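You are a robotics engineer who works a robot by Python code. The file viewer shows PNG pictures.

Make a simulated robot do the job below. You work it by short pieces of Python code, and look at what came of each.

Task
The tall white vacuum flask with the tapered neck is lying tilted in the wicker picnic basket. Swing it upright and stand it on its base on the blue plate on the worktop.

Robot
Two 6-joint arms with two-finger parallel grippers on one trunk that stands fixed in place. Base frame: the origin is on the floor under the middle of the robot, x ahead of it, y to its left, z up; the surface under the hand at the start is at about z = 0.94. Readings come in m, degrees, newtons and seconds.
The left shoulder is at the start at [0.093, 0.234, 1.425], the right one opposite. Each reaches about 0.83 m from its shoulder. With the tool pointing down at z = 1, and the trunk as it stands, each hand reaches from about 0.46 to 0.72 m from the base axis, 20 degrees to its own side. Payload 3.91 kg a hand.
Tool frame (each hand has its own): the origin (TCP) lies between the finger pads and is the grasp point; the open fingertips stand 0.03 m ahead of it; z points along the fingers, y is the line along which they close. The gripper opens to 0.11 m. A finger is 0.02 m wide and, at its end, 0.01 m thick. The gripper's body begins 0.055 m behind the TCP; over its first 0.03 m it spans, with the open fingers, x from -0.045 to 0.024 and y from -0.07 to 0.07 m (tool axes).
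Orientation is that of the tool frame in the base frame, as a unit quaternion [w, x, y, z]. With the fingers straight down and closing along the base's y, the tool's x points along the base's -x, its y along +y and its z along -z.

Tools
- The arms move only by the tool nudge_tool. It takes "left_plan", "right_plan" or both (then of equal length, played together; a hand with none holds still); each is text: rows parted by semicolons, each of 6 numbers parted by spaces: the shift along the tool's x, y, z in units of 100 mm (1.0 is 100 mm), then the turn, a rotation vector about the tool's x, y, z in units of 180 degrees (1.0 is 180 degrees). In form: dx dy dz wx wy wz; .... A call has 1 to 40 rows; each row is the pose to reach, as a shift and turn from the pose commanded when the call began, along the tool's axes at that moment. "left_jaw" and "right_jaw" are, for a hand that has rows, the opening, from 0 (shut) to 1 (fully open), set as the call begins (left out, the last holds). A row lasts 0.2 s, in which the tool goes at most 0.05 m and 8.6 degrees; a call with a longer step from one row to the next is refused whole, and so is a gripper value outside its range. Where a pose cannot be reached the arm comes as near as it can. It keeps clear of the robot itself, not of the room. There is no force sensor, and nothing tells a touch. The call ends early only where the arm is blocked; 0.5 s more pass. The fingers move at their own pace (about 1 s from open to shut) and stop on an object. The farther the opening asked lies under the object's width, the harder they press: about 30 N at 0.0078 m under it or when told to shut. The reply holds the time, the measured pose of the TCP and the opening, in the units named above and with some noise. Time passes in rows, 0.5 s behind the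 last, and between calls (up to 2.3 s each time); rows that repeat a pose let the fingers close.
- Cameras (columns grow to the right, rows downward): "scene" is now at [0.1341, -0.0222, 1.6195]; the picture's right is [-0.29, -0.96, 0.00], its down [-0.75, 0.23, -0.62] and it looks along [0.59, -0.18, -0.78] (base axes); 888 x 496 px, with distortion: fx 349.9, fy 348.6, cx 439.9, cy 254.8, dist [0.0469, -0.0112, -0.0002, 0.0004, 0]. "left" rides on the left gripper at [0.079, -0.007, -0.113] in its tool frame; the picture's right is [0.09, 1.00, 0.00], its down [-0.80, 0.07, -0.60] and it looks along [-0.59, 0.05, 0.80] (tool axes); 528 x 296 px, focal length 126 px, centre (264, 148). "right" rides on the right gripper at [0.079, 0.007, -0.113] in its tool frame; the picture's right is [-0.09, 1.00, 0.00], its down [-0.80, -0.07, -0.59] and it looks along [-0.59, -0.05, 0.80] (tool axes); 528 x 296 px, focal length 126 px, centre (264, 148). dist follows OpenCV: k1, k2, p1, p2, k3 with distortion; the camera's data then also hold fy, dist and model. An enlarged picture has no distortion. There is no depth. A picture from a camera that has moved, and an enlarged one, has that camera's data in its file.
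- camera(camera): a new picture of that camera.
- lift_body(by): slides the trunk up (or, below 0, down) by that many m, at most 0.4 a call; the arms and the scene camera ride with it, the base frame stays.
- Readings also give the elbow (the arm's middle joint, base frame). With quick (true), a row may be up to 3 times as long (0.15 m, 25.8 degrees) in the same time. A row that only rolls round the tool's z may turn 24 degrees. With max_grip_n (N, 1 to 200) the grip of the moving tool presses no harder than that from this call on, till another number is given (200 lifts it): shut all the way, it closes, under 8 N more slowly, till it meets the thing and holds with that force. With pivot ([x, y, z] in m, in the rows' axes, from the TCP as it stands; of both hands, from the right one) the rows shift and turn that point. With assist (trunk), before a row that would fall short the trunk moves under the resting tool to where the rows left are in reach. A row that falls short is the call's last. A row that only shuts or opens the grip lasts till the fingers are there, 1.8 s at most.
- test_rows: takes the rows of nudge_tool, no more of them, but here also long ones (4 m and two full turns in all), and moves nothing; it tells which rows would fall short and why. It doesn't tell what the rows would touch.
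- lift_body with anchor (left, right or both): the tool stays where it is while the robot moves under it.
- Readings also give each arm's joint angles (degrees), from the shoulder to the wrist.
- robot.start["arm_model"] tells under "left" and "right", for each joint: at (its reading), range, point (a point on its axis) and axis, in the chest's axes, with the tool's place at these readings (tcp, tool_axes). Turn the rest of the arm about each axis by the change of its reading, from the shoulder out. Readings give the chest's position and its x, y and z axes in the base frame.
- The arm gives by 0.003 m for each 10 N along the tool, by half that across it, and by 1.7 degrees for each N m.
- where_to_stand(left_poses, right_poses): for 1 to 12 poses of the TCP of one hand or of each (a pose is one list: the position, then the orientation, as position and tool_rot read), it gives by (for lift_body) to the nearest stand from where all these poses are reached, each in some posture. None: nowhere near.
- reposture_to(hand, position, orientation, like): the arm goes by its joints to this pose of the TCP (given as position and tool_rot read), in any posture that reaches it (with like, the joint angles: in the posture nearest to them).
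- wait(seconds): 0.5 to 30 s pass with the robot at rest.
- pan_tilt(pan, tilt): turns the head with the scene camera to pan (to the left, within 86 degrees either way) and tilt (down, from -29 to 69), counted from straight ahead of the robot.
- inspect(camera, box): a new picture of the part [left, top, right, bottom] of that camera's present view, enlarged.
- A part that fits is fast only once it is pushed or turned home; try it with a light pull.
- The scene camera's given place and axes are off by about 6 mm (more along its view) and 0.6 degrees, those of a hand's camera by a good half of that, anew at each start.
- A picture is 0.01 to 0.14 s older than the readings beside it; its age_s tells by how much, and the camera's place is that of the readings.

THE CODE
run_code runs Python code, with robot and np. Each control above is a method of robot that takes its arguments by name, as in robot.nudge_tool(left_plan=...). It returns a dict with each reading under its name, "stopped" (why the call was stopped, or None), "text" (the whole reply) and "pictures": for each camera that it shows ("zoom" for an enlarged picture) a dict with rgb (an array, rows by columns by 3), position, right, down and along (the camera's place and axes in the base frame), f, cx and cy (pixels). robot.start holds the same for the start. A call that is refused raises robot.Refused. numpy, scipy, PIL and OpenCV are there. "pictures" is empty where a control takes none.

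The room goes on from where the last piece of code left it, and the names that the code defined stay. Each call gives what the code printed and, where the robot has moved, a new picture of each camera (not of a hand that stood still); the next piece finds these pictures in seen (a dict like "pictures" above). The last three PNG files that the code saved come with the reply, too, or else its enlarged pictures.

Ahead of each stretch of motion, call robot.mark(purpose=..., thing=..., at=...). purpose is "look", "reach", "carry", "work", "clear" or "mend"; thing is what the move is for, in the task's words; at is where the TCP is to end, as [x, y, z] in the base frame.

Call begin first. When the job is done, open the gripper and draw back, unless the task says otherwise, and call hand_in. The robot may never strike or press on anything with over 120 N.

Request:
begin()

```text
The code runs in /workdir/runs/start0.
time_s: 0.0
left_position: [0.6417, 0.2362, 1.1154]
left_tool_rot: [-0.001, 0.0, 1.0, -0.001]
left_gripper_width: 0.1102
left_joint angles: [47.8, 11.0, 0.0, 68.0, 13.3, -114.3, 8.1]
left_elbow: [0.3651, 0.2681, 1.2059]
right_position: [0.6225, -0.0942, 1.1181]
right_tool_rot: [-0.001, 0.001, 1.0, 0.0]
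right_gripper_width: 0.1098
right_joint angles: [49.6, -5.6, 0.0, 67.9, 1.1, -115.2, 15.5]
right_elbow: [0.3548, -0.1688, 1.2037]
trunk travel left (down, up): [-0.914, 0.026]
chest position: [0.0079, 0.0003, 1.4188]
chest axes: [[1.0, 0.0, -0.005], [0.0, 1.0, -0.0006], [0.005, 0.0006, 1.0]]
head pan, tilt: [-17.0, 51.3]
at 0 s; pictures: scene, right, left
```

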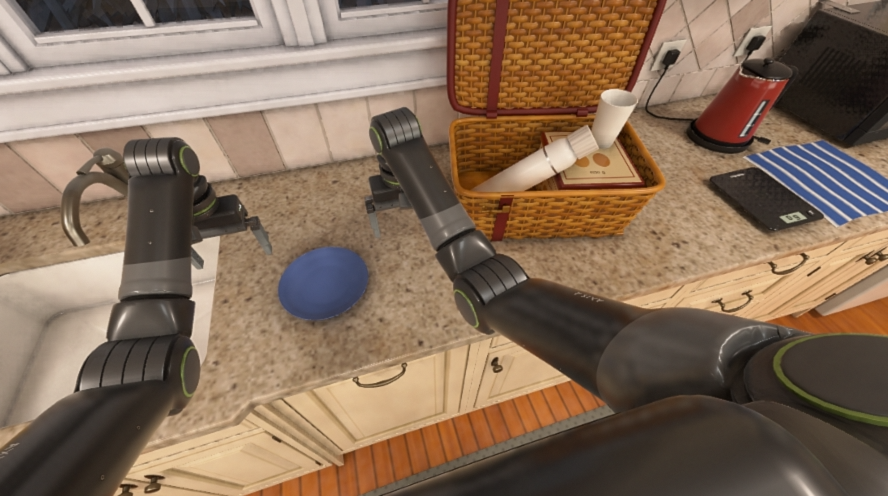

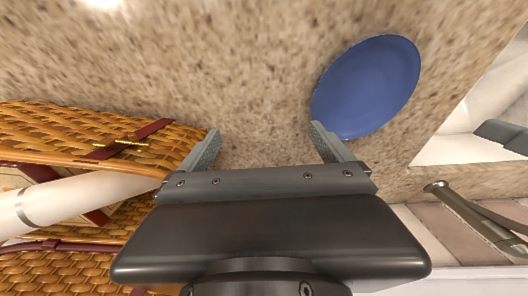

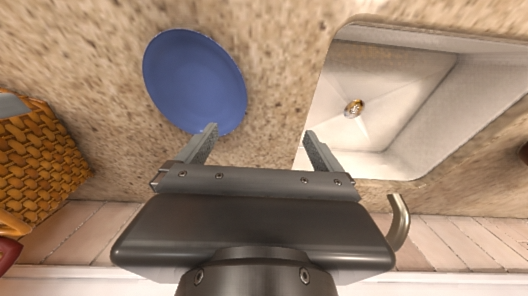

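```python
import numpy as np, json
from PIL import Image
S=robot.start
print(S.keys())
for k,v in S['pictures'].items():
    print(k,{a:(b if a!='rgb' else b.shape) for a,b in v.items()})
print(S['arm_model'])
z=robot.inspect(camera='scene',box=[430,60,690,250])
print({a:(b if a!='rgb' else b.shape) for a,b in z['pictures']['zoom'].items()})
Z1=z['pictures']['zoom']
Image.fromarray(Z1['rgb']).save('z1.png')
z=robot.inspect(camera='right',box=[0,80,220,296])
Z2=z['pictures']['zoom']
Image.fromarray(Z2['rgb']).save('z2.png')
```

```text
dict_keys(['stopped', 'text', 'time_s', 'left_position', 'left_tool_rot', 'left_gripper_width', 'left_joint angles', 'left_elbow', 'right_position', 'right_tool_rot', 'right_gripper_width', 'right_joint angles', 'right_elbow', 'trunk travel left (down, up)', 'chest position', 'chest axes', 'head pan, tilt', 'pictures', 'arm_model'])
scene {'position': array([ 0.1341, -0.0222,  1.6195]), 'right': array([-0.2919, -0.9564,  0.002 ]), 'down': array([-0.7491,  0.2273, -0.6222]), 'along': array([ 0.5946, -0.1831, -0.7829]), 'f': 349.9, 'cx': 439.9, 'cy': 254.8, 'fy': 348.6, 'dist': array([ 0.0469, -0.0112, -0.0002,  0.0004,  0.    ]), 'model': 'radial', 'age_s': 0.103, 'rgb': (496, 888, 3)}
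right {'position': array([ 0.5448, -0.0869,  1.2305]), 'right': array([ 8.750e-02,  9.962e-01, -3.000e-04]), 'down': array([ 0.8009, -0.0702,  0.5946]), 'along': array([ 0.5924, -0.0522, -0.804 ]), 'f': 125.8, 'cx': 264.0, 'cy': 148.0, 'age_s': 0.121, 'rgb': (296, 528, 3)}
left {'position': array([0.5636, 0.2285, 1.2285]), 'right': array([-8.810e-02,  9.961e-01, -4.000e-04]), 'down': array([0.8014, 0.0711, 0.5938]), 'along': array([ 0.5915,  0.052 , -0.8046]), 'f': 125.8, 'cx': 264.0, 'cy': 148.0, 'age_s': 0.099, 'rgb': (296, 528, 3)}
{'left': {'at': [47.76, 11.04, 0.0, 67.97, 13.26, -114.34, 8.06], 'range': [[-66.0, 170.0], [-23.0, 147.0], [0.0, 0.0], [2.0, 144.0], [-164.0, 164.0], [-115.0, 115.0], [-172.0, 172.0]], 'point': [[0.0729, 0.1642, 0.0002], [0.0857, 0.2327, 0.0058], [0.1637, 0.2444, -0.0636], [0.359, 0.2679, -0.211], [0.4511, 0.2594, -0.1897], [0.6282, 0.2341, -0.1068], [0.6287, 0.2341, -0.1618]], 'axis': [[0.0012, -0.9688, -0.248], [0.6687, -0.1836, 0.7206], [0.0, 0.0, 0.0], [-0.0413, -0.9767, -0.2105], [-0.8983, 0.1286, -0.4201], [-0.1405, -0.9901, -0.0024], [-0.009, -0.0012, 1.0]], 'slides': [False, False, False, False, False, False, False], 'tcp': [0.6299, 0.2343, -0.2968], 'tool_axes': [[-1.0, 0.0003, -0.009], [0.0003, 1.0, 0.0012], [0.009, 0.0012, -1.0]]}, 'right': {'at': [49.6, -5.57, 0.0, 67.88, 1.14, -115.22, 15.53], 'range': [[-66.0, 170.0], [-23.0, 147.0], [0.0, 0.0], [2.0, 144.0], [-164.0, 164.0], [-115.0, 115.0], [-172.0, 172.0]], 'point': [[0.0729, -0.1658, 0.0], [0.0861, -0.2343, 0.0059], [0.1616, -0.2155, -0.0645], [0.3508, -0.1678, -0.2141], [0.4398, -0.1435, -0.1918], [0.611, -0.0958, -0.1062], [0.6115, -0.0958, -0.1612]], 'axis': [[-0.0012, -0.9691, 0.2468], [-0.6444, -0.188, -0.7412], [0.0, 0.0, 0.0], [0.259, -0.9657, 0.0197], [0.8679, 0.2417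, 0.434], [0.2674, -0.9636, 0.0018], [0.0088, 0.0006, -1.0]], 'slides': [False, False, False, False, False, False, False], 'tcp': [0.6127, -0.0957, -0.2962], 'tool_axes': [[-1.0, 0.0004, -0.0088], [0.0004, 1.0, 0.0006], [0.0088, 0.0006, -1.0]]}}
{'position': array([ 0.1341, -0.0222,  1.6195]), 'right': array([-0.2919, -0.9564,  0.002 ]), 'down': array([-0.7491,  0.2273, -0.6222]), 'along': array([ 0.5946, -0.1831, -0.7829]), 'f': 926.5, 'cx': 132.9, 'cy': 510.6, 'age_s': 0.103, 'rgb': (498, 888, 3)}
at 0 s; pictures: z1.png, z2.png
```

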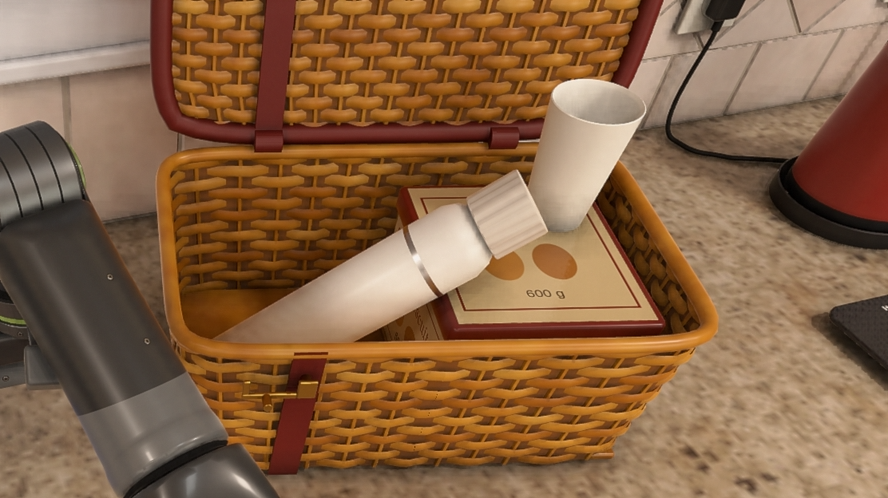

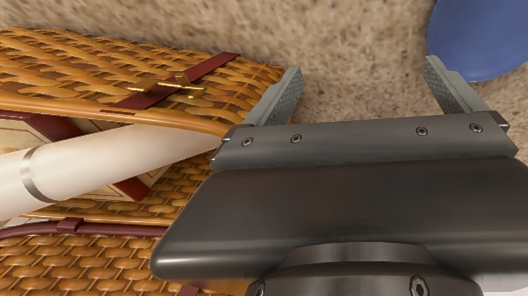

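```python
import cv2
from scipy.spatial.transform import Rotation as Rot
np.set_printoptions(precision=4,suppress=True)
def ray(c,u,v):
    f=c['f']; fy=c.get('fy',f)
    if 'dist' in c and c['dist'] is not None:
        K=np.array([[f,0,c['cx']],[0,fy,c['cy']],[0,0,1]])
        x,y=cv2.undistortPoints(np.array([[[u,v]]],float),K,np.array(c['dist']))[0,0]
    else:
        x=(u-c['cx'])/f;y=(v-c['cy'])/fy
    d=x*c['right']+y*c['down']+c['along']
    return np.array(c['position']),d/np.linalg.norm(d)
def onz(c,u,v,z):
    o,d=ray(c,u,v); return o+d*(z-o[2])/d[2]
def proj(c,P):
    P=np.atleast_2d(P)-c['position']
    X=np.stack([P@c['right'],P@c['down'],P@c['along']],1)
    f=c['f']; fy=c.get('fy',f)
    x=X[:,0]/X[:,2];y=X[:,1]/X[:,2]
    if 'dist' in c and c['dist'] is not None:
        k1,k2,p1,p2,k3=c['dist'];r=x*x+y*y;s=1+k1*r+k2*r*r+k3*r**3
        x,y=x*s+2*p1*x*y+p2*(r+2*x*x),y*s+p1*(r+2*y*y)+2*p2*x*y
    return np.stack([f*x+c['cx'],fy*y+c['cy']],1)
def tri(*obs):
    A=np.zeros((3,3));b=np.zeros(3);R=[]
    for c,u,v in obs:
        o,d=ray(c,u,v);M=np.eye(3)-np.outer(d,d);A+=M;b+=M@o;R.append((o,M))
    p=np.linalg.solve(A,b)
    return p,[round(float(np.linalg.norm(M@(p-o))),4) for o,M in R]
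def zoom(cam,box,name):
    z=robot.inspect(camera=cam,box=box)['pictures']['zoom']
    Image.fromarray(z['rgb']).save(name); print(name,{a:(b if a!='rgb' else b.shape) for a,b in z.items() if a in('f','cx','cy','rgb')}); return z
Z3=zoom('right',[0,130,150,280],'z3.png')
Z4=zoom('scene',[250,220,400,340],'z4.png')
Z5=zoom('scene',[520,80,660,200],'z5.png')
print({a:(b if a!='rgb' else b.shape) for a,b in Z2.items()})
```

```text
z3.png {'f': 248.3, 'cx': 521.0, 'cy': 35.5, 'rgb': (296, 528, 3)}
z4.png {'f': 1450.7, 'cx': 915.4, 'cy': 144.6, 'rgb': (498, 888, 3)}
z5.png {'f': 1463.5, 'cx': -173.5, 'cy': 724.2, 'rgb': (498, 888, 3)}
{'position': array([ 0.5448, -0.0869,  1.2305]), 'right': array([ 0.0875,  0.9962, -0.0003]), 'down': array([ 0.8009, -0.0702,  0.5946]), 'along': array([ 0.5924, -0.0522, -0.804 ]), 'f': 172.5, 'cx': 361.8, 'cy': 93.2, 'age_s': 0.121, 'rgb': (296, 528, 3)}
at 0 s; pictures: z3.png, z4.png, z5.png
```

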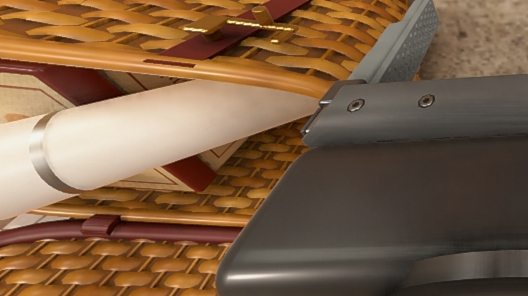

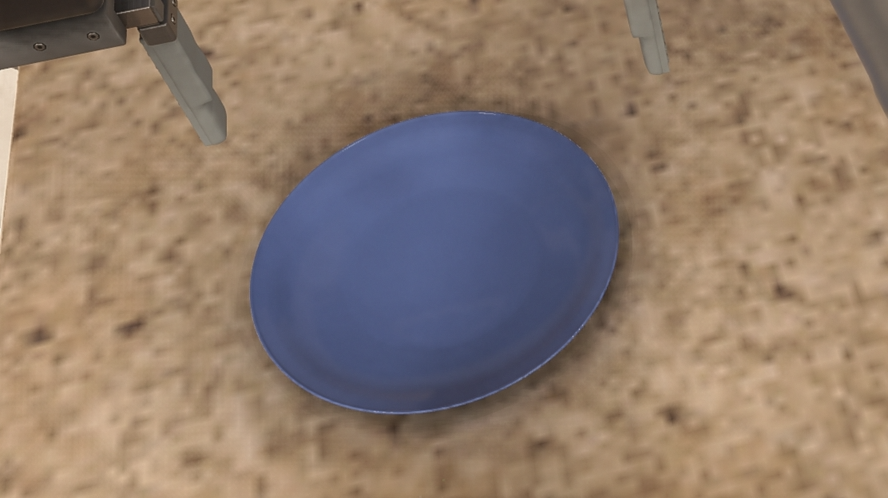

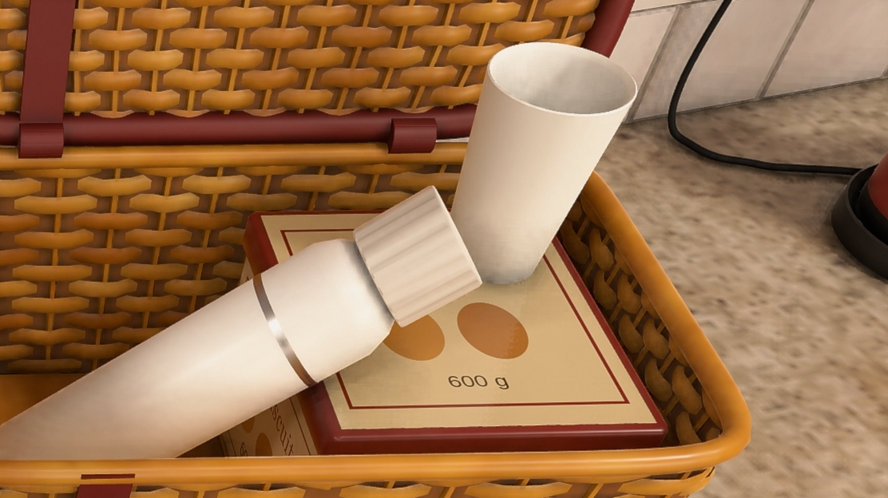

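```python
from scipy.optimize import least_squares
P0=S['pictures']
def plate_contour(c):
    im=c['rgb'].astype(int)
    m=((im[...,2]-im[...,0])>12).astype(np.uint8)
    m=cv2.morphologyEx(m,cv2.MORPH_OPEN,np.ones((3,3)))
    cs,_=cv2.findContours(m,cv2.RETR_EXTERNAL,cv2.CHAIN_APPROX_NONE)
    return max(cs,key=cv2.contourArea)[:,0,:].astype(float)
for z in (0.94,0.95,0.96,0.97):
  for n,c in (('z4',Z4),('r',P0['right']),('l',P0['left'])):
    ct=plate_contour(c)[::4]
    pts=np.array([onz(c,u+.5,v+.5,z) for u,v in ct])[:,:2]
    r=least_squares(lambda p:np.linalg.norm(pts-p[:2],axis=1)-p[2],[*pts.mean(0),.08],loss='cauchy',f_scale=0.001)
    print(z,n,r.x,np.median(abs(r.fun)))
print('hinge',tri((Z5,41,140),(Z3,100,224)))
print('tin corner',tri((Z5,252,214),(Z3,205,188)))
print('strap top',tri((Z1,310,354),(Z3,170,62)))
print('ring',tri((Z5,283,330),(Z3,62,152)))
for n,(u,v) in dict(FL=(178,345),FR=(712,332),BL=(168,160),BR=(612,155)).items():
    print(n,[onz(Z1,u,v,z) for z in (1.08,1.10)])
print('bottom',onz(Z1,272,473,.94),onz(Z1,612,457,.94))
```

```text
0.94 z4 [0.6551 0.0997 0.102 ] 0.00033415745555183396
0.94 r [0.6421 0.1208 0.1063] 0.00060269972060982
0.94 l [0.6465 0.0926 0.1046] 0.0006459589350395062
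0.95 z4 [0.6475 0.0979 0.1005] 0.0003290228523644412
0.95 r [0.6387 0.1137 0.1027] 0.0005836179843899947
0.95 l [0.6436 0.0973 0.101 ] 0.0006152696377464545
0.96 z4 [0.6398 0.0961 0.099 ] 0.00032389497541900764
0.96 r [0.6354 0.1065 0.099 ] 0.0005620371558120729
0.96 l [0.6408 0.102  0.0974] 0.0005852158148218212
0.97 z4 [0.6321 0.0943 0.0975] 0.0003187738575743809
0.97 r [0.632  0.0994 0.0954] 0.0005430155447775087
0.97 l [0.6379 0.1067 0.0937] 0.0005560575329450756
hinge (array([ 0.7087, -0.3202,  1.2139]), [0.0388, 0.0388])
tin corner (array([ 0.8613, -0.5314,  1.0871]), [0.0008, 0.0008])
strap top (array([ 0.6353, -0.3267,  1.1095]), [0.0001, 0.0001])
ring (array([ 0.6982, -0.4555,  1.1294]), [0.0011, 0.0011])
FL [array([ 0.7079, -0.2393,  1.08  ]), array([ 0.6866, -0.2313,  1.1   ])]
FR [array([ 0.5879, -0.6946,  1.08  ]), array([ 0.571 , -0.6697,  1.1   ])]
BL [array([ 0.9886, -0.3232,  1.08  ]), array([ 0.957, -0.312,  1.1  ])]
BR [array([ 0.8605, -0.7821,  1.08  ]), array([ 0.8335, -0.7539,  1.1   ])]
bottom [ 0.6555 -0.3236  0.94  ] [ 0.5778 -0.6515  0.94  ]
at 0 s; pictures: none, as the robot has not moved
```

```python
print('hinge',tri((Z5,412,135),(Z3,100,224)))
def crop(c,box,k,name):
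    im=Image.fromarray(c['rgb']).crop(box); im=im.resize((im.width*k,im.height*k),Image.BICUBIC); im.save(name)
crop(Z3,(0,40,330,240),3,'c1.png')
Z6=zoom('scene',[462,120,610,203],'z6.png')
Z7=zoom('left',[0,80,160,290],'z7.png')
```

```text
hinge (array([ 0.8672, -0.6391,  1.1212]), [0.0015, 0.0015])
z6.png {'f': 2101.9, 'cx': -126.7, 'cy': 806.8, 'rgb': (498, 888, 3)}
z7.png {'f': 177.4, 'cx': 372.1, 'cy': 95.8, 'rgb': (296, 528, 3)}
at 0 s; pictures: c1.png, z6.png, z7.png
```

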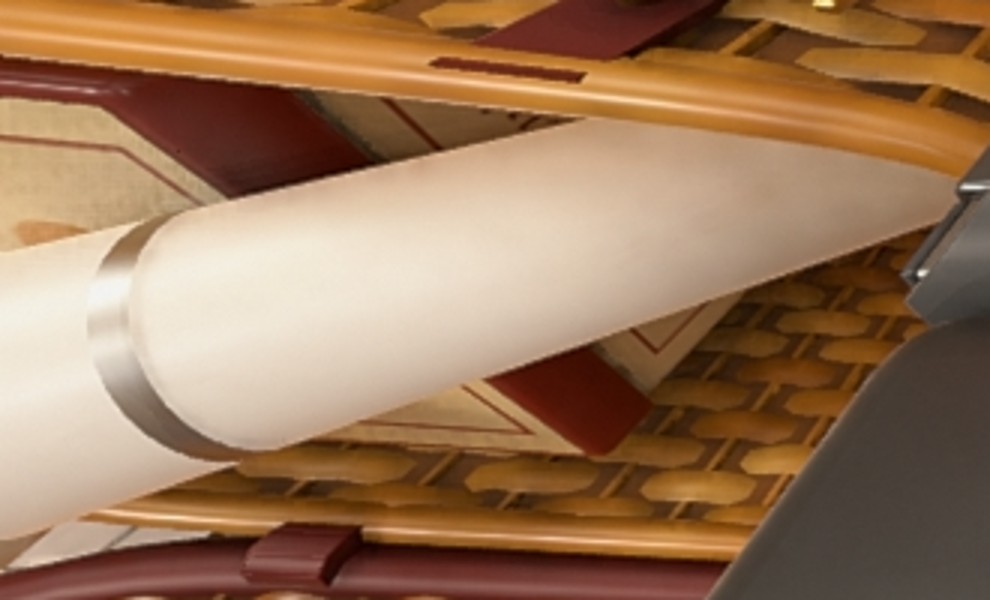

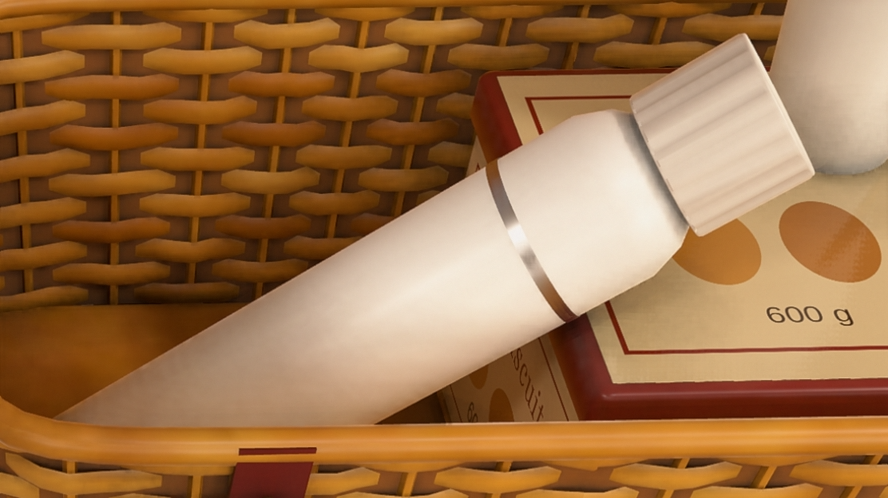

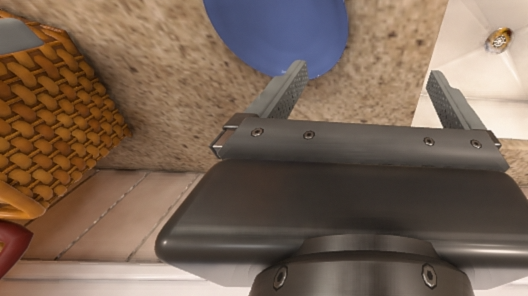

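```python
obs=[(Z6,u,v) for u,v in [(60,415),(250,303),(485,167),(560,125),(375,423),(565,323),(650,279)]]
obs+=[(Z3,u/3,40+v/3) for u,v in [(0,254),(190,210),(380,165),(580,120),(0,538),(280,449),(600,338),(930,224)]]
def axis(p):
    az,el=p[2],p[3]
    return np.array([p[0],-0.45,p[1]]),np.array([np.cos(el)*np.cos(az),np.cos(el)*np.sin(az),np.sin(el)])
def res(p):
    c0,a=axis(p);r=[]
    for c,u,v in obs:
        o,d=ray(c,u,v);n=np.cross(d,a);n/=np.linalg.norm(n)
        r.append(abs((c0-o)@n)-p[4])
    return r
r=least_squares(res,[.70,1.11,-1.8,.6,.037]);print(r.x,np.degrees(r.x[2:4]),r.fun)
c0,a=axis(r.x);Rf=r.x[4];print(c0,a)
def along(c,u,v,c0=c0,a=a):
    o,d=ray(c,u,v)
    t=np.linalg.lstsq(np.stack([a,-d],1),o-c0,rcond=None)[0]
    return round(t[0],4),round(np.linalg.norm(c0+a*t[0]-o-d*t[1]),4),c0+a*t[0]
for n,(u,v) in dict(ringU=(490,165),ringL=(571,320),shU=(572,117),shL=(655,277),capbU=(630,98),capbL=(698,236),captU=(745,33),captL=(815,175),last=(60,415)).items(): print(n,along(Z6,u,v))
print('ring r',along(Z3,175/3,40+214/3),along(Z3,245/3,40+459/3))
print('tin',[onz(Z5,u,v,1.087) for u,v in [(252,214),(325,440),(665,428)]])
print('cup base',onz(Z5,500,265,1.087))
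print('rim',[onz(Z1,u,v,1.108) for u,v in [(180,345),(712,335),(168,160),(612,155),(310,352)]])
```

```text
[ 0.7257  1.0901 -1.8823  0.688   0.0352] [-107.8503   39.4171] [-0.0008 -0.0004 -0.0009 -0.0016 -0.001  -0.0005 -0.0001 -0.0002  0.0001
  0.0008  0.0009 -0.      0.0017  0.0012  0.0008]
[ 0.7257 -0.45    1.0901] [-0.2368 -0.7354  0.635 ]
ringU (np.float64(0.0306), np.float64(0.0339), array([ 0.7184, -0.4725,  1.1095]))
ringL (np.float64(0.031), np.float64(0.0347), array([ 0.7184, -0.4728,  1.1098]))
shU (np.float64(0.0649), np.float64(0.034), array([ 0.7103, -0.4977,  1.1313]))
shL (np.float64(0.0652), np.float64(0.0353), array([ 0.7102, -0.498 ,  1.1315]))
capbU (np.float64(0.0859), np.float64(0.0291), array([ 0.7054, -0.5131,  1.1446]))
capbL (np.float64(0.0852), np.float64(0.0292), array([ 0.7055, -0.5126,  1.1442]))
captU (np.float64(0.1301), np.float64(0.0286), array([ 0.6949, -0.5456,  1.1727]))
captL (np.float64(0.1297), np.float64(0.0298), array([ 0.695 , -0.5454,  1.1724]))
last (np.float64(-0.1753), np.float64(0.0344), array([ 0.7672, -0.3211,  0.9788]))
ring r (np.float64(0.0447), np.float64(0.0352), array([ 0.7151, -0.4828,  1.1184])) (np.float64(0.0474), np.float64(0.0363), array([ 0.7145, -0.4848,  1.1202]))
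tin [array([ 0.8601, -0.5312,  1.087 ]), array([ 0.6499, -0.4674,  1.087 ]), array([ 0.6042, -0.6531,  1.087 ])]
cup base [ 0.7651 -0.6525  1.087 ]
rim [array([ 0.6776, -0.2296,  1.108 ]), array([ 0.5611, -0.6572,  1.108 ]), array([ 0.9443, -0.3075,  1.108 ]), array([ 0.8228, -0.7427,  1.108 ]), array([ 0.6388, -0.3285,  1.108 ])]
at 0 s; pictures: none, as the robot has not moved
```

```python
Z8=zoom('scene',[110,120,290,280],'z8.png')
Z9=zoom('scene',[340,95,500,255],'z9.png')
def q2R(q): return Rot.from_quat([q[1],q[2],q[3],q[0]]).as_matrix()
def R2q(R):
    q=Rot.from_matrix(R).as_quat(); return [float(q[3]),float(q[0]),float(q[1]),float(q[2])]
cr=dict(position=np.array([0.079,0.007,-0.113]),right=np.array([-0.0875,0.9962,0]),down=np.array([-0.8009,-0.0702,-0.5946]),along=np.array([-0.5924,-0.0522,0.804]),f=125.8,cx=264,cy=148)
for n,(u,v) in dict(railL=(152,197),railR=(378,190),railLf=(168,174),railRf=(362,163),bodyL=(110,272),bodyR=(432,266),bodyLf=(150,213),bodyRf=(383,200)).items():
    o,d=ray(cr,u,v)
    print(n,[o+d*(x-o[0])/d[0] for x in (0.024,0.03)])
```

```text
z8.png {'f': 1099.7, 'cx': 1179.5, 'cy': 419.2, 'rgb': (498, 888, 3)}
z9.png {'f': 1095.8, 'cx': 505.9, 'cy': 497.4, 'rgb': (498, 888, 3)}
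railL [array([ 0.024 , -0.0573, -0.0749]), array([ 0.03  , -0.0503, -0.0791])]
railR [array([ 0.024 ,  0.0554, -0.0775]), array([ 0.03  ,  0.0502, -0.0814])]
railLf [array([ 0.024 , -0.0588, -0.0588]), array([ 0.03  , -0.0516, -0.0647])]
railRf [array([ 0.024 ,  0.059 , -0.0597]), array([ 0.03  ,  0.0534, -0.0655])]
bodyL [array([ 0.024 , -0.0509, -0.1036]), array([ 0.03  , -0.0445, -0.1046])]
bodyR [array([ 0.024 ,  0.0527, -0.1037]), array([ 0.03  ,  0.0477, -0.1047])]
bodyLf [array([ 0.024 , -0.0518, -0.0835]), array([ 0.03  , -0.0454, -0.0867])]
bodyRf [array([ 0.024 ,  0.0541, -0.0825]), array([ 0.03  ,  0.0489, -0.0858])]
at 0 s; pictures: z8.png, z9.png
```

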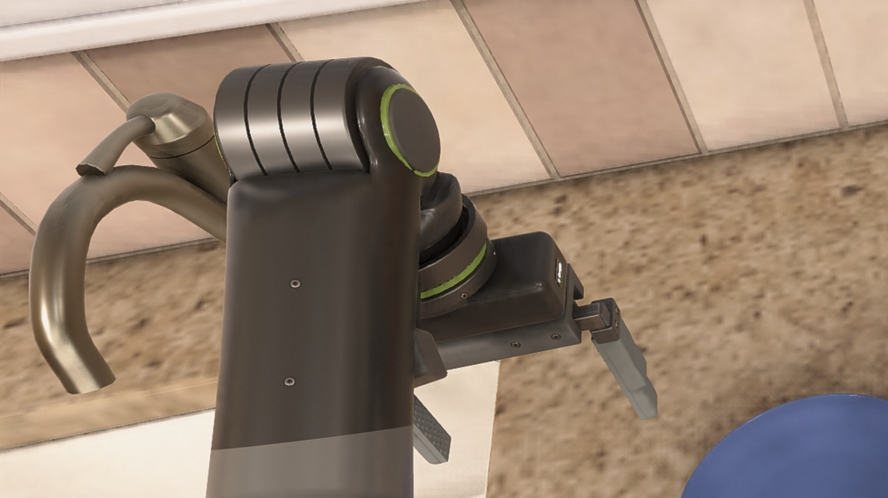

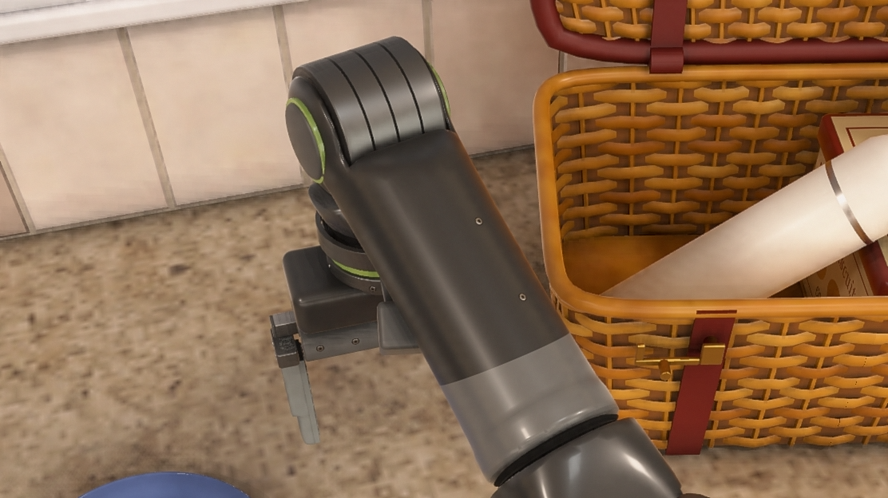

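```python
AM=S['arm_model']
CH0=np.array(S['chest position']); CA0=np.array(S['chest axes']).T
def fk(q,hand='right',ch=None,ca=None):
    ch=CH0 if ch is None else ch; ca=CA0 if ca is None else ca
    m=AM[hand];R=np.eye(3);t=np.zeros(3);pts=[]
    for i in range(7):
        p=np.array(m['point'][i]);pts.append(R@p+t)
        if i==2: continue
        ax=np.array(m['axis'][i]);ax=ax/np.linalg.norm(ax)
        Ri=cv2.Rodrigues(ax*np.radians(q[i]-m['at'][i]))[0]
        t=R@(p-Ri@p)+t;R=R@Ri
    return ch+ca@(R@np.array(m['tcp'])+t), ca@R@np.array(m['tool_axes']).T, np.array([ch+ca@p for p in pts])
print(fk(S['right_joint angles']))
IDX=[0,1,3,4,5,6]
def ik(p,R,q0,hand='right',ch=None):
    rg=np.array(AM[hand]['range'])[IDX]
    def f(x):
        q=np.zeros(7);q[IDX]=x;pp,RR,_=fk(q,hand,ch)
        return np.r_[(pp-p)*1000,cv2.Rodrigues(R.T@RR)[0].ravel()*200]
    x0=np.clip(np.array(q0)[IDX],rg[:,0]+.5,rg[:,1]-.5)
    r=least_squares(f,x0,bounds=(rg[:,0],rg[:,1]),max_nfev=40,xtol=1e-5,ftol=1e-5)
    q=np.zeros(7);q[IDX]=r.x
    return q,np.linalg.norm(r.fun)
# scene model
hB=np.array([-0.263,-0.965,0]);eB=np.array([0.965,-0.263,0]);UP=np.array([0,0,1.])
def B(P): P=np.atleast_2d(P); return np.stack([P@eB,P@hB,P[:,2]],1)
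print(B([[0.6776,-0.2296,1.108],[0.5611,-0.6572,1.108],[0.9443,-0.3075,1.108],[0.8228,-0.7427,1.108],[0.8601,-0.5312,1.087],[0.6499,-0.4674,1.087],[0.6042,-0.6531,1.087],[0.7651,-0.6525,1.087],c0,c0-0.18*a]))
def sdbox(Q,lo,hi):
    lo=np.array(lo);hi=np.array(hi);d=np.maximum(lo-Q,Q-hi)
    return np.linalg.norm(np.maximum(d,0),axis=1)+np.minimum(d.max(1),0)
OB=dict(front=([.698,.035,.94],[.728,.495,1.112]),left=([.70,.028,.94],[1.0,.058,1.112]),right=([.70,.475,.94],[1.0,.505,1.112]),back=([.975,.03,.94],[1.1,.5,1.45]),tin=([.748,.278,.94],[.972,.475,1.089]),cup=([.87,.385,1.087],[.955,.47,1.22]),top=([.45,-1,.8],[1.2,1,.942]))
def boxpts(lo,hi,s=0.01):
    g=[np.linspace(l,h,max(2,int(np.ceil((h-l)/s))+1)) for l,h in zip(lo,hi)]
    return np.stack(np.meshgrid(*g),-1).reshape(-1,3)
def handpts(w):
    f=[boxpts([-.01,w/2,-.02],[.01,w/2+.011,.03]),boxpts([-.012,w/2,-.075],[.012,w/2+.016,-.02])]
    f+= [x*[1,-1,1] for x in f]
    b=[boxpts([-.045,-.06,-.115],[.026,.06,-.055],.015),boxpts([-.04,-.04,-.23],[.04,.04,-.115],.02),boxpts([.03,-.025,-.145],[.105,.035,-.095],.015)]
    return np.vstack(f),np.vstack(b)
def armpts(pts):
    L=[];r=[]
    for i,j,rad in((1,3,.06),(3,4,.055),(4,5,.048)):
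        for s in np.linspace(0,1,8): L.append(pts[i]*(1-s)+pts[j]*s);r.append(rad)
    return np.array(L),np.array(r)
def clear(p,R,w,pts=None):
    f,b=handpts(w);Q=B(np.vstack([f,b])@R.T+p)
    o={k:sdbox(Q,*v).min() for k,v in OB.items()}
    if pts is not None:
        L,r=armpts(pts);Q=B(L)
        o['arm']=min((sdbox(Q,*v)-r).min() for v in OB.values())
    return {k:round(float(v),3) for k,v in o.items()}
def grasp(t,phi,th,c0=None,a_=None):
    c0=globals()['c0'] if c0 is None else c0; a_=a if a_ is None else a_
    e=np.cross(UP,a_);e/=np.linalg.norm(e);n=np.cross(a_,e)
    ph=np.radians(phi);th=np.radians(th)
    z=-n*np.cos(ph)+e*np.sin(ph); z2=z*np.cos(th)-a_*np.sin(th); x=a_*np.cos(th)+z*np.sin(th)
    return c0+a_*t,np.stack([x,np.cross(z2,x),z2],1)
q0=S['right_joint angles']
for t in (-0.03,-0.015):
  for phi in (10,20,30):
    for th in (-10,0,15):
        p,R=grasp(t,phi,th);q,er=ik(p,R,[60,10,0,40,-50,-90,40]);cl=clear(p,R,.10,fk(q)[2])
        print(t,phi,th,q.round(0),round(er,1),{k:v for k,v in cl.items() if v<.04})
```

```text
(array([ 0.6192, -0.0954,  1.1197]), array([[-1.    , -0.0002,  0.0045],
       [-0.0002,  1.    , -0.0001],
       [-0.0045, -0.0001, -1.    ]]), array([[ 0.0808, -0.1655,  1.4185],
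       [ 0.094 , -0.234 ,  1.4244],
       [ 0.1692, -0.2152,  1.3536],
       [ 0.3576, -0.1675,  1.203 ],
       [ 0.4467, -0.1431,  1.2249],
       [ 0.6183, -0.0953,  1.3097],
       [ 0.6185, -0.0954,  1.2547]]))
[[0.7143 0.0434 1.108 ]
 [0.7143 0.4866 1.108 ]
 [0.9921 0.0484 1.108 ]
 [0.9893 0.5003 1.108 ]
 [0.9697 0.2864 1.087 ]
 [0.7501 0.2801 1.087 ]
 [0.7548 0.4713 1.087 ]
 [0.9099 0.4284 1.087 ]
 [0.8186 0.2434 1.0901]
 [0.825  0.1045 0.9758]]
-0.03 10 -10 [ 66.  14.   0.   7. -36. -73. -66.] 37.6 {'front': 0.016, 'left': 0.031, 'tin': 0.025}
-0.03 10 0 [ 67.  16.   0.   7. -26. -71. -71.] 28.3 {'front': 0.016, 'tin': 0.027}
-0.03 10 15 [ 68.  20.   0.   7. -10. -69. -79.] 18.5 {'front': 0.017, 'tin': 0.032}
-0.03 20 -10 [ 65.  13.   0.   7. -41. -68. -62.] 17.7 {'front': 0.001, 'left': 0.028, 'tin': 0.019, 'arm': 0.033}
-0.03 20 0 [ 66.  15.   0.   7. -30. -65. -68.] 7.3 {'front': 0.0, 'tin': 0.021}
-0.03 20 15 [ 62.  19.   0.  19. -11. -69. -81.] 0.0 {'front': 0.005, 'tin': 0.026}
-0.03 30 -10 [ 60.  13.   0.  13. -46. -64. -60.] 0.0 {'front': -0.012, 'left': 0.023, 'tin': 0.013, 'arm': 0.015}
-0.03 30 0 [ 53.  15.   0.  32. -31. -68. -74.] 0.0 {'front': -0.014, 'tin': 0.016, 'arm': 0.038}
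-0.03 30 15 [ 50.  20.   0.  41. -10. -69. -85.] 0.0 {'front': -0.008, 'tin': 0.021}
-0.015 10 -10 [ 66.  15.   0.   7. -36. -74. -68.] 33.4 {'front': 0.016, 'tin': 0.013}
-0.015 10 0 [ 68.  17.   0.   7. -26. -72. -72.] 24.6 {'front': 0.017, 'tin': 0.015}
-0.015 10 15 [ 69.  21.   0.   7.  -9. -70. -80.] 15.4 {'front': 0.018, 'tin': 0.021}
-0.015 20 -10 [ 65.  14.   0.   7. -41. -68. -63.] 13.2 {'front': 0.002, 'tin': 0.007}
-0.015 20 0 [ 67.  16.   0.   7. -30. -66. -70.] 3.3 {'front': 0.003, 'tin': 0.009}
-0.015 20 15 [ 60.  21.   0.  25.  -9. -72. -83.] 0.0 {'front': 0.008, 'tin': 0.015}
-0.015 30 -10 [ 56.  14.   0.  24. -44. -68. -65.] 0.0 {'front': -0.011, 'left': 0.038, 'tin': 0.002, 'arm': 0.025}
-0.015 30 0 [ 52.  16.   0.  36. -30. -70. -76.] 0.0 {'front': -0.009, 'tin': 0.004}
-0.015 30 15 [ 50.  21.   0.  44.  -9. -71. -87.] 0.0 {'front': -0.003, 'tin': 0.01}
at 0 s; pictures: none, as the robot has not moved
```

```python
for dz in (-0.05,-0.1):
  ch=CH0+[0,0,dz]
  for t in (-0.02,):
    for phi in (8,14,18):
      for th in (0,10,20):
        p,R=grasp(t,phi,th);q,er=ik(p,R,[60,10,0,40,-50,-90,-40],ch=ch);cl=clear(p,R,.10,fk(q,ch=ch)[2])
        print(dz,t,phi,th,q.round(0),round(er,1),{k:v for k,v in cl.items() if v<.04})
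PL=np.array([0.637,0.100,0.95])
def upR(yaw,th):
    y=np.radians(yaw);th=np.radians(th);z=np.array([np.cos(y),np.sin(y),0]);z2=z*np.cos(th)-UP*np.sin(th);x=UP*np.cos(th)+z*np.sin(th)
    return np.stack([x,np.cross(z2,x),z2],1)
for dz in (0,-0.08):
 ch=CH0+[0,0,dz]
 for th in (0,15):
  for yaw in (-45,-30,-15,0,15,30,45,60):
    p=PL+[0,0,.165];R=upR(yaw,th)
    out=[]
    for qs in ([30,-10,0,70,-60,-50,-100],[30,-10,0,70,60,50,100],[30,-10,0,70,120,50,60],[30,-10,0,70,60,-50,140]):
        q,er=ik(p,R,qs,ch=ch)
        if er<1: out.append(q.round(0).tolist())
    print(dz,th,yaw,out[:2] if out else ('none',q.round(0),er))
```

```text
-0.05 -0.02 8 0 [ 72.  18.   0.   7. -25. -78. -75.] 19.9 {'front': 0.019, 'tin': 0.021}
-0.05 -0.02 8 10 [ 72.  20.   0.   7. -14. -77. -79.] 14.0 {'front': 0.019, 'tin': 0.024}
-0.05 -0.02 8 20 [ 73.  23.   0.   7.  -3. -76. -84.] 10.2 {'front': 0.02, 'tin': 0.028}
-0.05 -0.02 14 0 [ 71.  17.   0.   7. -27. -74. -74.] 6.5 {'front': 0.011, 'tin': 0.017}
-0.05 -0.02 14 10 [ 72.  20.   0.   7. -16. -73. -79.] 0.5 {'front': 0.013, 'tin': 0.02}
-0.05 -0.02 14 20 [ 67.  23.   0.  20.  -3. -79. -86.] 0.0 {'front': 0.014, 'tin': 0.024}
-0.05 -0.02 18 0 [ 66.  17.   0.  18. -27. -77. -76.] 0.0 {'front': 0.006, 'tin': 0.014}
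-0.05 -0.02 18 10 [ 62.  20.   0.  28. -15. -80. -83.] 0.0 {'front': 0.009, 'tin': 0.018}
-0.05 -0.02 18 20 [ 61.  23.   0.  32.  -2. -81. -87.] 0.0 {'front': 0.01, 'tin': 0.022}
-0.1 -0.02 8 0 [ 76.  19.   0.   7. -25. -83. -77.] 12.4 {'front': 0.019, 'tin': 0.021}
-0.1 -0.02 8 10 [ 77.  22.   0.   7. -14. -82. -81.] 7.4 {'front': 0.019, 'tin': 0.024}
-0.1 -0.02 8 20 [ 77.  24.   0.   7.  -4. -81. -85.] 4.4 {'front': 0.02, 'tin': 0.028}
-0.1 -0.02 14 0 [ 72.  19.   0.  16. -26. -83. -79.] 0.0 {'front': 0.011, 'tin': 0.017}
-0.1 -0.02 14 10 [ 68.  22.   0.  26. -14. -87. -84.] 0.0 {'front': 0.013, 'tin': 0.02}
-0.1 -0.02 14 20 [ 67.  25.   0.  29.  -2. -88. -88.] 0.0 {'front': 0.014, 'tin': 0.024}
-0.1 -0.02 18 0 [ 64.  19.   0.  31. -26. -87. -82.] 0.0 {'front': 0.006, 'tin': 0.014}
-0.1 -0.02 18 10 [ 63.  22.   0.  36. -14. -88. -86.] 0.0 {'front': 0.009, 'tin': 0.018}
-0.1 -0.02 18 20 [ 62.  25.   0.  38.  -2. -89. -89.] 0.0 {'front': 0.01, 'tin': 0.022}
0 0 -45 ('none', array([ 58., -23.,   0.,   2.,  61.,  71., 126.]), np.float64(142.77422252318857))
0 0 -30 ('none', array([ 55., -23.,   0.,   2.,  47.,  66., 134.]), np.float64(119.53599197235954))
0 0 -15 ('none', array([ 53., -23.,   0.,   2.,  35.,  61., 142.]), np.float64(97.78069844047634))
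0 0 0 ('none', array([ 31., -23.,   0.,  43.,  11.,  27., 150.]), np.float64(80.99464023001391))
0 0 15 ('none', array([ 24., -23.,   0.,  60., 123., -11.,  37.]), np.float64(52.660950645879296))
0 0 30 ('none', array([ 22., -23.,   0.,  67.,  74., -20.,  86.]), np.float64(20.403738012515117))
0 0 45 [[24.0, -20.0, 0.0, 68.0, -111.0, 32.0, -86.0], [23.0, -20.0, 0.0, 68.0, 69.0, -32.0, 94.0]]
0 0 60 [[30.0, -14.0, 0.0, 61.0, -101.0, 46.0, -89.0], [30.0, -14.0, 0.0, 61.0, 79.0, -46.0, 91.0]]
0 15 -45 ('none', array([ 76., -23.,   0.,   2., 122.,  68., 100.]), np.float64(134.22847329731795))
0 15 -30 ('none', array([ 21., -23.,   0.,  70.,  -7.,  -7., 172.]), np.float64(177.3275305923054))
0 15 -15 ('none', array([ 24., -23.,   0.,  68.,  -8., -12., 172.]), np.float64(133.64098241345974))
0 15 0 ('none', array([ 27., -23.,   0.,  66.,  -8., -16., 172.]), np.float64(94.63364743921991))
0 15 15 ('none', array([ 26., -23.,   0.,  70.,  14., -23., 149.]), np.float64(62.505720854997186))
0 15 30 ('none', array([ 25., -23.,   0.,  74.,  26., -33., 135.]), np.float64(29.302160348522506))
0 15 45 [[25.0, -22.0, 0.0, 75.0, -146.0, 42.0, -54.0], [25.0, -22.0, 0.0, 75.0, 34.0, -42.0, 126.0]]
0 15 60 [[31.0, -15.0, 0.0, 69.0, -129.0, 52.0, -65.0], [31.0, -15.0, 0.0, 69.0, 51.0, -52.0, 115.0]]
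-0.08 0 -45 ('none', array([ 70., -23.,   0.,   2.,  77.,  75., 115.]), np.float64(148.88610119782135))
-0.08 0 -30 ('none', array([ 63., -23.,   0.,   2.,  54.,  68., 128.]), np.float64(136.06104612570613))
-0.08 0 -15 ('none', array([ 61., -23.,   0.,   2.,  41.,  63., 137.]), np.float64(123.7404712665037))
-0.08 0 0 ('none', array([ 29., -23.,   0.,  67., 106.,  -1.,  55.]), np.float64(102.13693521964898))
-0.08 0 15 ('none', array([ 26., -23.,   0.,  76.,  43., -18., 119.]), np.float64(69.78765345953882))
-0.08 0 30 ('none', array([ 25., -23.,   0.,  79.,  45., -29., 118.]), np.float64(35.313534164787555))
-0.08 0 45 [[25.0, -23.0, 0.0, 81.0, -132.0, 38.0, -63.0], [25.0, -23.0, 0.0, 81.0, 48.0, -38.0, 117.0]]
-0.08 0 60 [[31.0, -15.0, 0.0, 75.0, -115.0, 50.0, -70.0], [31.0, -15.0, 0.0, 75.0, 65.0, -50.0, 110.0]]
-0.08 15 -45 ('none', array([ 25., -23.,   0.,  84., -15., -27., 172.]), np.float64(230.43715371503188))
-0.08 15 -30 ('none', array([ 27., -23.,   0.,  82., -12., -29., 172.]), np.float64(185.91183795494618))
-0.08 15 -15 ('none', array([ 30., -23.,   0.,  80.,  -9., -33., 172.]), np.float64(143.55906943624626))
-0.08 15 0 ('none', array([ 33., -23.,   0.,  80.,  -6., -39., 172.]), np.float64(105.48810758343274))
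-0.08 15 15 ('none', array([ 31., -23.,   0.,  82.,   7., -42., 159.]), np.float64(72.61585751091825))
-0.08 15 30 ('none', array([ 30., -23.,   0.,  84.,  18., -47., 146.]), np.float64(38.61868950137154))
-0.08 15 45 ('none', array([ 29., -23.,   0.,  85.,  26., -52., 138.]), np.float64(3.9921867195146823))
-0.08 15 60 [[35.0, -16.0, 0.0, 80.0, -137.0, 60.0, -52.0], [35.0, -16.0, 0.0, 80.0, 43.0, -60.0, 128.0]]
at 0 s; pictures: none, as the robot has not moved
```

```python
ring=[(Z6,u,v) for u,v in [(491,166),(501,201),(517,236),(545,284),(570,319)]]+[(Z3,u/3,40+v/3) for u,v in [(170,216),(125,262),(108,320),(130,385),(180,435),(240,457)]]
def ringres(c,u,v,cen,a_,rad):
    e=np.cross(UP,a_);e/=np.linalg.norm(e);n=np.cross(a_,e)
    ang=np.linspace(0,2*np.pi,720);N=np.outer(np.cos(ang),e)+np.outer(np.sin(ang),n);P=cen+rad*N
    o,d=ray(c,u,v);vis=((o-P)*N).sum(1)/np.linalg.norm(o-P,axis=1)>-0.15
    D=(P-o)[vis];return np.linalg.norm(np.cross(D,d),axis=1).min()
def res2(p):
    cc,aa=axis(p)
    return np.r_[res(p),[ringres(c,u,v,cc+aa*p[5],aa,p[4]+.0005) for c,u,v in ring]]
r=least_squares(res2,[*r.x[:5],.035],diff_step=1e-3,x_scale=[.01,.01,.1,.1,.01,.01]);print(r.x,np.degrees(r.x[2:4]),r.fun)
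c0b,ab=axis(r.x);print(c0b,ab,B(c0b))
def grasp2(t,phi,th,c0=None,a_=None):
    p,R=grasp(t,phi,th,c0,a_);return p,R@np.diag([-1,-1,1])
for dz in (0,-0.04):
  ch=CH0+[0,0,dz]
  for t in (-0.02,):
    for phi in (14,18,22):
      for th in (5,12):
        p,R=grasp2(t,phi,th,c0b,ab);q,er=ik(p,R,[60,10,0,40,-50,-90,90],ch=ch);cl=clear(p,R,.10,fk(q,ch=ch)[2])
        print(dz,t,phi,th,q.round(0),round(er,1),{k:v for k,v in cl.items() if v<.04})
print('spout',tri((Z8,92,385),(P0['left'],393,197)))
```

```text
[ 0.7135  1.1071 -1.8963  0.6981  0.0343  0.0221] [-108.6515   40.0006] [-0.0013 -0.0012 -0.0019 -0.0025  0.0005  0.001   0.0015 -0.0015 -0.0012
 -0.0005 -0.0003  0.0003  0.002   0.0016  0.0012  0.0002  0.0004  0.0003
  0.0001  0.0016  0.0013  0.0004  0.0009  0.0009  0.0008  0.0015]
[ 0.7135 -0.45    1.1071] [-0.245  -0.7258  0.6428] [[0.8069 0.2466 1.1071]]
0 -0.02 14 5 [ 69.  18.   0.   7. -22. -72. 106.] 2.6 {'front': 0.006, 'left': 0.025, 'tin': 0.016}
0 -0.02 14 12 [ 65.  20.   0.  17. -14. -76. 101.] 0.0 {'front': 0.007, 'left': 0.039, 'tin': 0.018}
0 -0.02 18 5 [ 60.  18.   0.  25. -22. -78. 103.] 0.0 {'front': 0.004, 'left': 0.025, 'tin': 0.013}
0 -0.02 18 12 [ 58.  20.   0.  31. -13. -79.  98.] 0.0 {'front': 0.003, 'left': 0.039, 'tin': 0.016}
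0 -0.02 22 5 [ 55.  18.   0.  35. -22. -78. 101.] 0.0 {'front': -0.0, 'left': 0.025, 'tin': 0.011}
0 -0.02 22 12 [ 54.  20.   0.  39. -13. -79.  97.] 0.0 {'front': 0.001, 'left': 0.038, 'tin': 0.013}
-0.04 -0.02 14 5 [ 65.  19.   0.  24. -21. -84. 101.] 0.0 {'front': 0.006, 'left': 0.025, 'tin': 0.016}
-0.04 -0.02 14 12 [ 63.  21.   0.  29. -12. -86.  97.] 0.0 {'front': 0.007, 'left': 0.039, 'tin': 0.018}
-0.04 -0.02 18 5 [ 59.  19.   0.  35. -21. -85.  99.] 0.0 {'front': 0.004, 'left': 0.025, 'tin': 0.013}
-0.04 -0.02 18 12 [ 58.  21.   0.  38. -12. -86.  96.] 0.0 {'front': 0.003, 'left': 0.039, 'tin': 0.016}
-0.04 -0.02 22 5 [ 55.  19.   0.  42. -21. -85.  97.] 0.0 {'front': -0.0, 'left': 0.025, 'tin': 0.011}
-0.04 -0.02 22 12 [ 55.  21.   0.  45. -12. -86.  95.] 0.0 {'front': 0.001, 'left': 0.038, 'tin': 0.013}
spout (array([0.7693, 0.5072, 1.0832]), [0.0001, 0.0001])
at 0 s; pictures: none, as the robot has not moved
```

```python
from scipy.interpolate import CubicSpline, PchipInterpolator
from scipy.spatial.transform import RotationSpline
CMD={h:(np.array(S[h+'_position']),q2R(S[h+'_tool_rot'])) for h in('left','right')}
def path(keys,vp=0.035,vr=6.5,n=None,ease=True):
    P=np.array([k[0] for k in keys]);Rs=Rot.from_matrix(np.array([k[1] for k in keys]))
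    d=[max(np.linalg.norm(P[i+1]-P[i])/vp,np.degrees((Rs[i].inv()*Rs[i+1]).magnitude())/vr,1e-3) for i in range(len(P)-1)]
    s=np.r_[0,np.cumsum(d)];ss=np.linspace(0,s[-1],600)
    PP=PchipInterpolator(s,P)(ss);RR=RotationSpline(s,Rs)(ss)
    dd=np.maximum(np.linalg.norm(np.diff(PP,axis=0),axis=1)/vp,np.degrees((RR[:-1].inv()*RR[1:]).magnitude())/vr)
    L=np.r_[0,np.cumsum(dd)]
    if n is None: n=int(np.ceil(L[-1]))+(2 if ease else 0)
    k=np.arange(n);w=np.minimum(1,np.minimum((k+1)/3,(n-k)/3)) if ease else np.ones(n)
    u=np.interp(np.cumsum(w)/w.sum()*L[-1],L,ss)
    return list(zip(PchipInterpolator(s,P)(u),RotationSpline(s,Rs)(u).as_matrix()))
def rows(poses,hand):
    p0,R0=CMD[hand];out=[]
    for p,R in poses:
        out.append(' '.join('%.5f'%x for x in np.r_[R0.T@(p-p0)*10,Rot.from_matrix(R0.T@R).as_rotvec()/np.pi]))
    return '; '.join(out)
LAST=S
def go(right=None,left=None,**kw):
    global LAST
    if right is not None: kw['right_plan']=rows(right,'right')
    if left is not None: kw['left_plan']=rows(left,'left')
    o=robot.nudge_tool(**kw);LAST=o;print(o['text'])
    for h,ps in(('right',right),('left',left)):
        if ps is not None:
            CMD[h]=ps[-1];print(h,'err',np.array(o[h+'_position'])-ps[-1][0],np.degrees(Rot.from_matrix(q2R(o[h+'_tool_rot'])@ps[-1][1].T).as_rotvec()))
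    return o
def sim(poses,q,w=.11,hand='right',ch=None,extra=None):
    for i,(p,R) in enumerate(poses):
        q,er=ik(p,R,q,hand,ch);cl=clear(p,R,w,fk(q,hand,ch)[2])
        print(i,p.round(3),q.round(0),round(er,1),{k:v for k,v in cl.items() if v<.05},extra(p,R) if extra else '')
    return q
pg,Rg=grasp2(-0.02,16,12,(c0+c0b)/2,ab)
pre=(pg-0.12*Rg[:,2],Rg);print(pg,pre)
p0,R0=CMD['right']
Rm=Rot.from_euler('y',-13,degrees=True).as_matrix()@Rot.from_euler('x',-6,degrees=True).as_matrix()@Rot.from_euler('z',22,degrees=True).as_matrix()@R0
T1=path([CMD['right'],(np.array([0.655,-0.165,1.178]),Rm),pre])
sim(T1,S['right_joint angles'])
L1=path([CMD['left'],(CMD['left'][0]+[0,0.11,0],CMD['left'][1])],n=len(T1))
print(robot.test_rows(right_plan=rows(T1,'right'),left_plan=rows(L1,'left'))['text'])
```

```text
[ 0.7245 -0.4355  1.0858] (array([ 0.7109, -0.3745,  1.1882]), array([[ 0.2264,  0.9674,  0.1131],
       [ 0.85  , -0.1395, -0.508 ],
       [-0.4757,  0.2111, -0.8539]]))
0 [ 0.625 -0.1    1.124] [  51.   -5.    0.   67.    1. -115.   14.] 0.0 {} 
1 [ 0.631 -0.112  1.136] [  51.   -4.    0.   69.   -0. -115.    9.] 1.0 {'front': 0.043, 'left': 0.039} 
2 [ 0.639 -0.129  1.153] [  51.   -2.    0.   71.   -1. -115.    2.] 2.5 {'front': 0.029, 'left': 0.025} 
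3 [ 0.647 -0.145  1.168] [  52.   -1.    0.   73.   -2. -115.   -5.] 1.5 {'front': 0.034, 'left': 0.034} 
4 [ 0.654 -0.163  1.178] [  51.    1.    0.   76.   -3. -114.  -11.] 0.0 {'front': 0.044, 'left': 0.044} 
5 [ 0.663 -0.188  1.18 ] [  49.    3.    0.   79.   -4. -110.  -16.] 0.0 {} 
6 [ 0.672 -0.217  1.182] [  48.    6.    0.   81.   -4. -106.  -15.] 0.0 {'front': 0.048, 'left': 0.044} 
7 [ 0.678 -0.236  1.183] [  47.    7.    0.   81.   -5. -104.  -10.] 0.0 {'front': 0.035, 'left': 0.03} 
8 [ 0.683 -0.25   1.184] [  47.    8.    0.   80.   -6. -103.   -5.] 0.0 {'front': 0.03, 'left': 0.027} 
9 [ 0.686 -0.262  1.185] [  47.    9.    0.   80.   -7. -102.    1.] 0.0 {'front': 0.028, 'left': 0.026} 
10 [ 0.689 -0.273  1.185] [  47.   10.    0.   79.   -8. -101.    6.] 0.0 {'front': 0.028, 'left': 0.026} 
11 [ 0.692 -0.282  1.186] [  48.   10.    0.   77.   -9. -101.   12.] 0.0 {'front': 0.033, 'left': 0.028} 
12 [ 0.695 -0.291  1.186] [  48.   11.    0.   76.  -10. -100.   18.] 0.0 {'front': 0.042, 'left': 0.03} 
13 [ 0.697 -0.299  1.187] [  49.   11.    0.   75.  -11. -100.   24.] 0.0 {'left': 0.032} 
14 [ 0.699 -0.307  1.187] [  49.   12.    0.   73.  -12. -100.   30.] 0.0 {'left': 0.035} 
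15 [ 0.701 -0.314  1.187] [  50.   12.    0.   71.  -12. -100.   36.] 0.0 {'left': 0.038} 
16 [ 0.702 -0.321  1.187] [  51.   13.    0.   69.  -13. -100.   42.] 0.0 {'left': 0.042} 
17 [ 0.704 -0.328  1.187] [  52.   13.    0.   68.  -13. -100.   48.] 0.0 {'front': 0.048, 'left': 0.048} 
18 [ 0.705 -0.334  1.188] [  53.   14.    0.   65.  -14. -100.   54.] 0.0 {'front': 0.046} 
19 [ 0.707 -0.34   1.188] [  54.   14.    0.   63.  -14. -101.   60.] 0.0 {'front': 0.044} 
20 [ 0.708 -0.346  1.188] [  54.   15.    0.   61.  -14. -101.   66.] 0.0 {'front': 0.042} 
21 [ 0.709 -0.352  1.188] [  56.   15.    0.   59.  -15. -101.   72.] 0.0 {'front': 0.04} 
22 [ 0.71  -0.358  1.188] [  57.   16.    0.   56.  -15. -101.   78.] 0.0 {'front': 0.038} 
23 [ 0.71  -0.363  1.188] [  58.   16.    0.   54.  -15. -101.   84.] 0.0 {'front': 0.036} 
24 [ 0.711 -0.369  1.188] [  59.   16.    0.   51.  -15. -101.   90.] 0.0 {'front': 0.034} 
25 [ 0.711 -0.373  1.188] [  59.   17.    0.   50.  -15. -101.   94.] 0.0 {'front': 0.033} 
26 [ 0.711 -0.375  1.188] [  60.   17.    0.   49.  -15. -101.   96.] 0.0 {'front': 0.032} 
every row is in reach
at 0 s; pictures: scene
```

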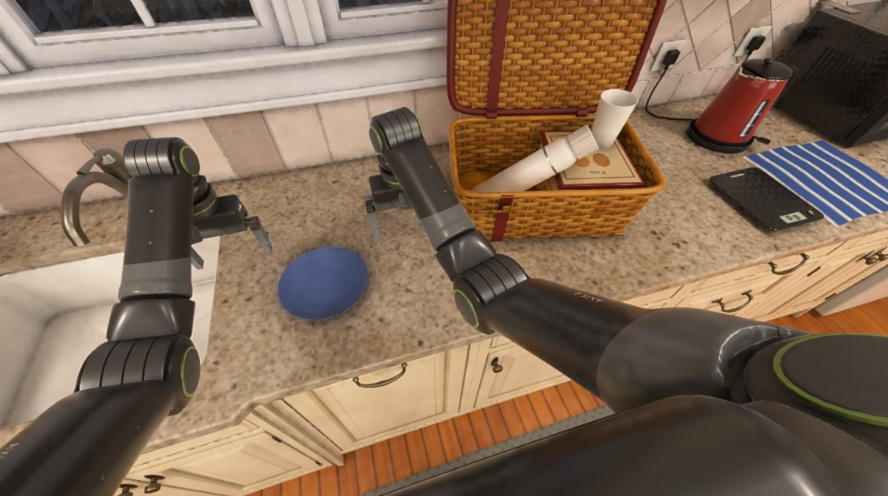

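```python
Rm=Rot.from_euler('y',-14,degrees=True).as_matrix()@Rot.from_euler('x',-11,degrees=True).as_matrix()@Rot.from_euler('z',-36,degrees=True).as_matrix()@R0
T1=path([CMD['right'],(np.array([0.655,-0.185,1.182]),Rm),pre])
sim(T1,S['right_joint angles'])
L1=path([CMD['left'],(CMD['left'][0]+[0,0.11,0],CMD['left'][1])],n=len(T1))
print(robot.test_rows(right_plan=rows(T1,'right'),left_plan=rows(L1,'left'))['text'])
```

```text
0 [ 0.624 -0.098  1.122] [  50.   -5.    0.   67.    1. -115.   17.] 0.0 {} 
1 [ 0.627 -0.106  1.131] [  50.   -5.    0.   69.    0. -115.   20.] 0.6 {} 
2 [ 0.632 -0.119  1.144] [  50.   -4.    0.   71.   -1. -115.   25.] 2.4 {'front': 0.045, 'left': 0.044} 
3 [ 0.637 -0.132  1.156] [  50.   -3.    0.   74.   -2. -115.   29.] 3.3 {'front': 0.041, 'left': 0.042} 
4 [ 0.642 -0.146  1.167] [  50.   -2.    0.   75.   -4. -115.   33.] 3.2 {'front': 0.043, 'left': 0.045} 
5 [ 0.647 -0.16   1.175] [  50.   -1.    0.   77.   -6. -115.   37.] 1.8 {'front': 0.047, 'left': 0.048} 
6 [ 0.652 -0.175  1.18 ] [  51.    1.    0.   77.   -7. -115.   41.] 0.0 {'front': 0.049} 
7 [ 0.657 -0.19   1.182] [  50.    2.    0.   77.   -9. -114.   46.] 0.0 {'front': 0.049} 
8 [ 0.662 -0.206  1.184] [  51.    3.    0.   77.  -10. -113.   50.] 0.0 {'front': 0.049} 
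9 [ 0.667 -0.223  1.185] [  51.    4.    0.   75.  -11. -112.   55.] 0.0 {'front': 0.047} 
10 [ 0.672 -0.24   1.185] [  51.    6.    0.   74.  -12. -111.   60.] 0.0 {'front': 0.044, 'left': 0.046} 
11 [ 0.678 -0.258  1.186] [  52.    7.    0.   72.  -13. -110.   65.] 0.0 {'front': 0.041, 'left': 0.046} 
12 [ 0.683 -0.276  1.187] [  53.    9.    0.   70.  -13. -109.   70.] 0.0 {'front': 0.039, 'left': 0.048} 
13 [ 0.689 -0.294  1.187] [  54.   10.    0.   67.  -14. -108.   75.] 0.0 {'front': 0.038} 
14 [ 0.694 -0.314  1.188] [  55.   12.    0.   63.  -14. -106.   80.] 0.0 {'front': 0.036} 
15 [ 0.7   -0.333  1.188] [  56.   14.    0.   59.  -14. -105.   86.] 0.0 {'front': 0.035} 
16 [ 0.705 -0.354  1.188] [  58.   15.    0.   54.  -15. -103.   91.] 0.0 {'front': 0.033} 
17 [ 0.709 -0.367  1.188] [  59.   16.    0.   51.  -15. -102.   94.] 0.0 {'front': 0.032} 
18 [ 0.711 -0.375  1.188] [  60.   17.    0.   49.  -15. -101.   96.] 0.0 {'front': 0.032} 
every row is in reach
at 0 s; pictures: scene
```

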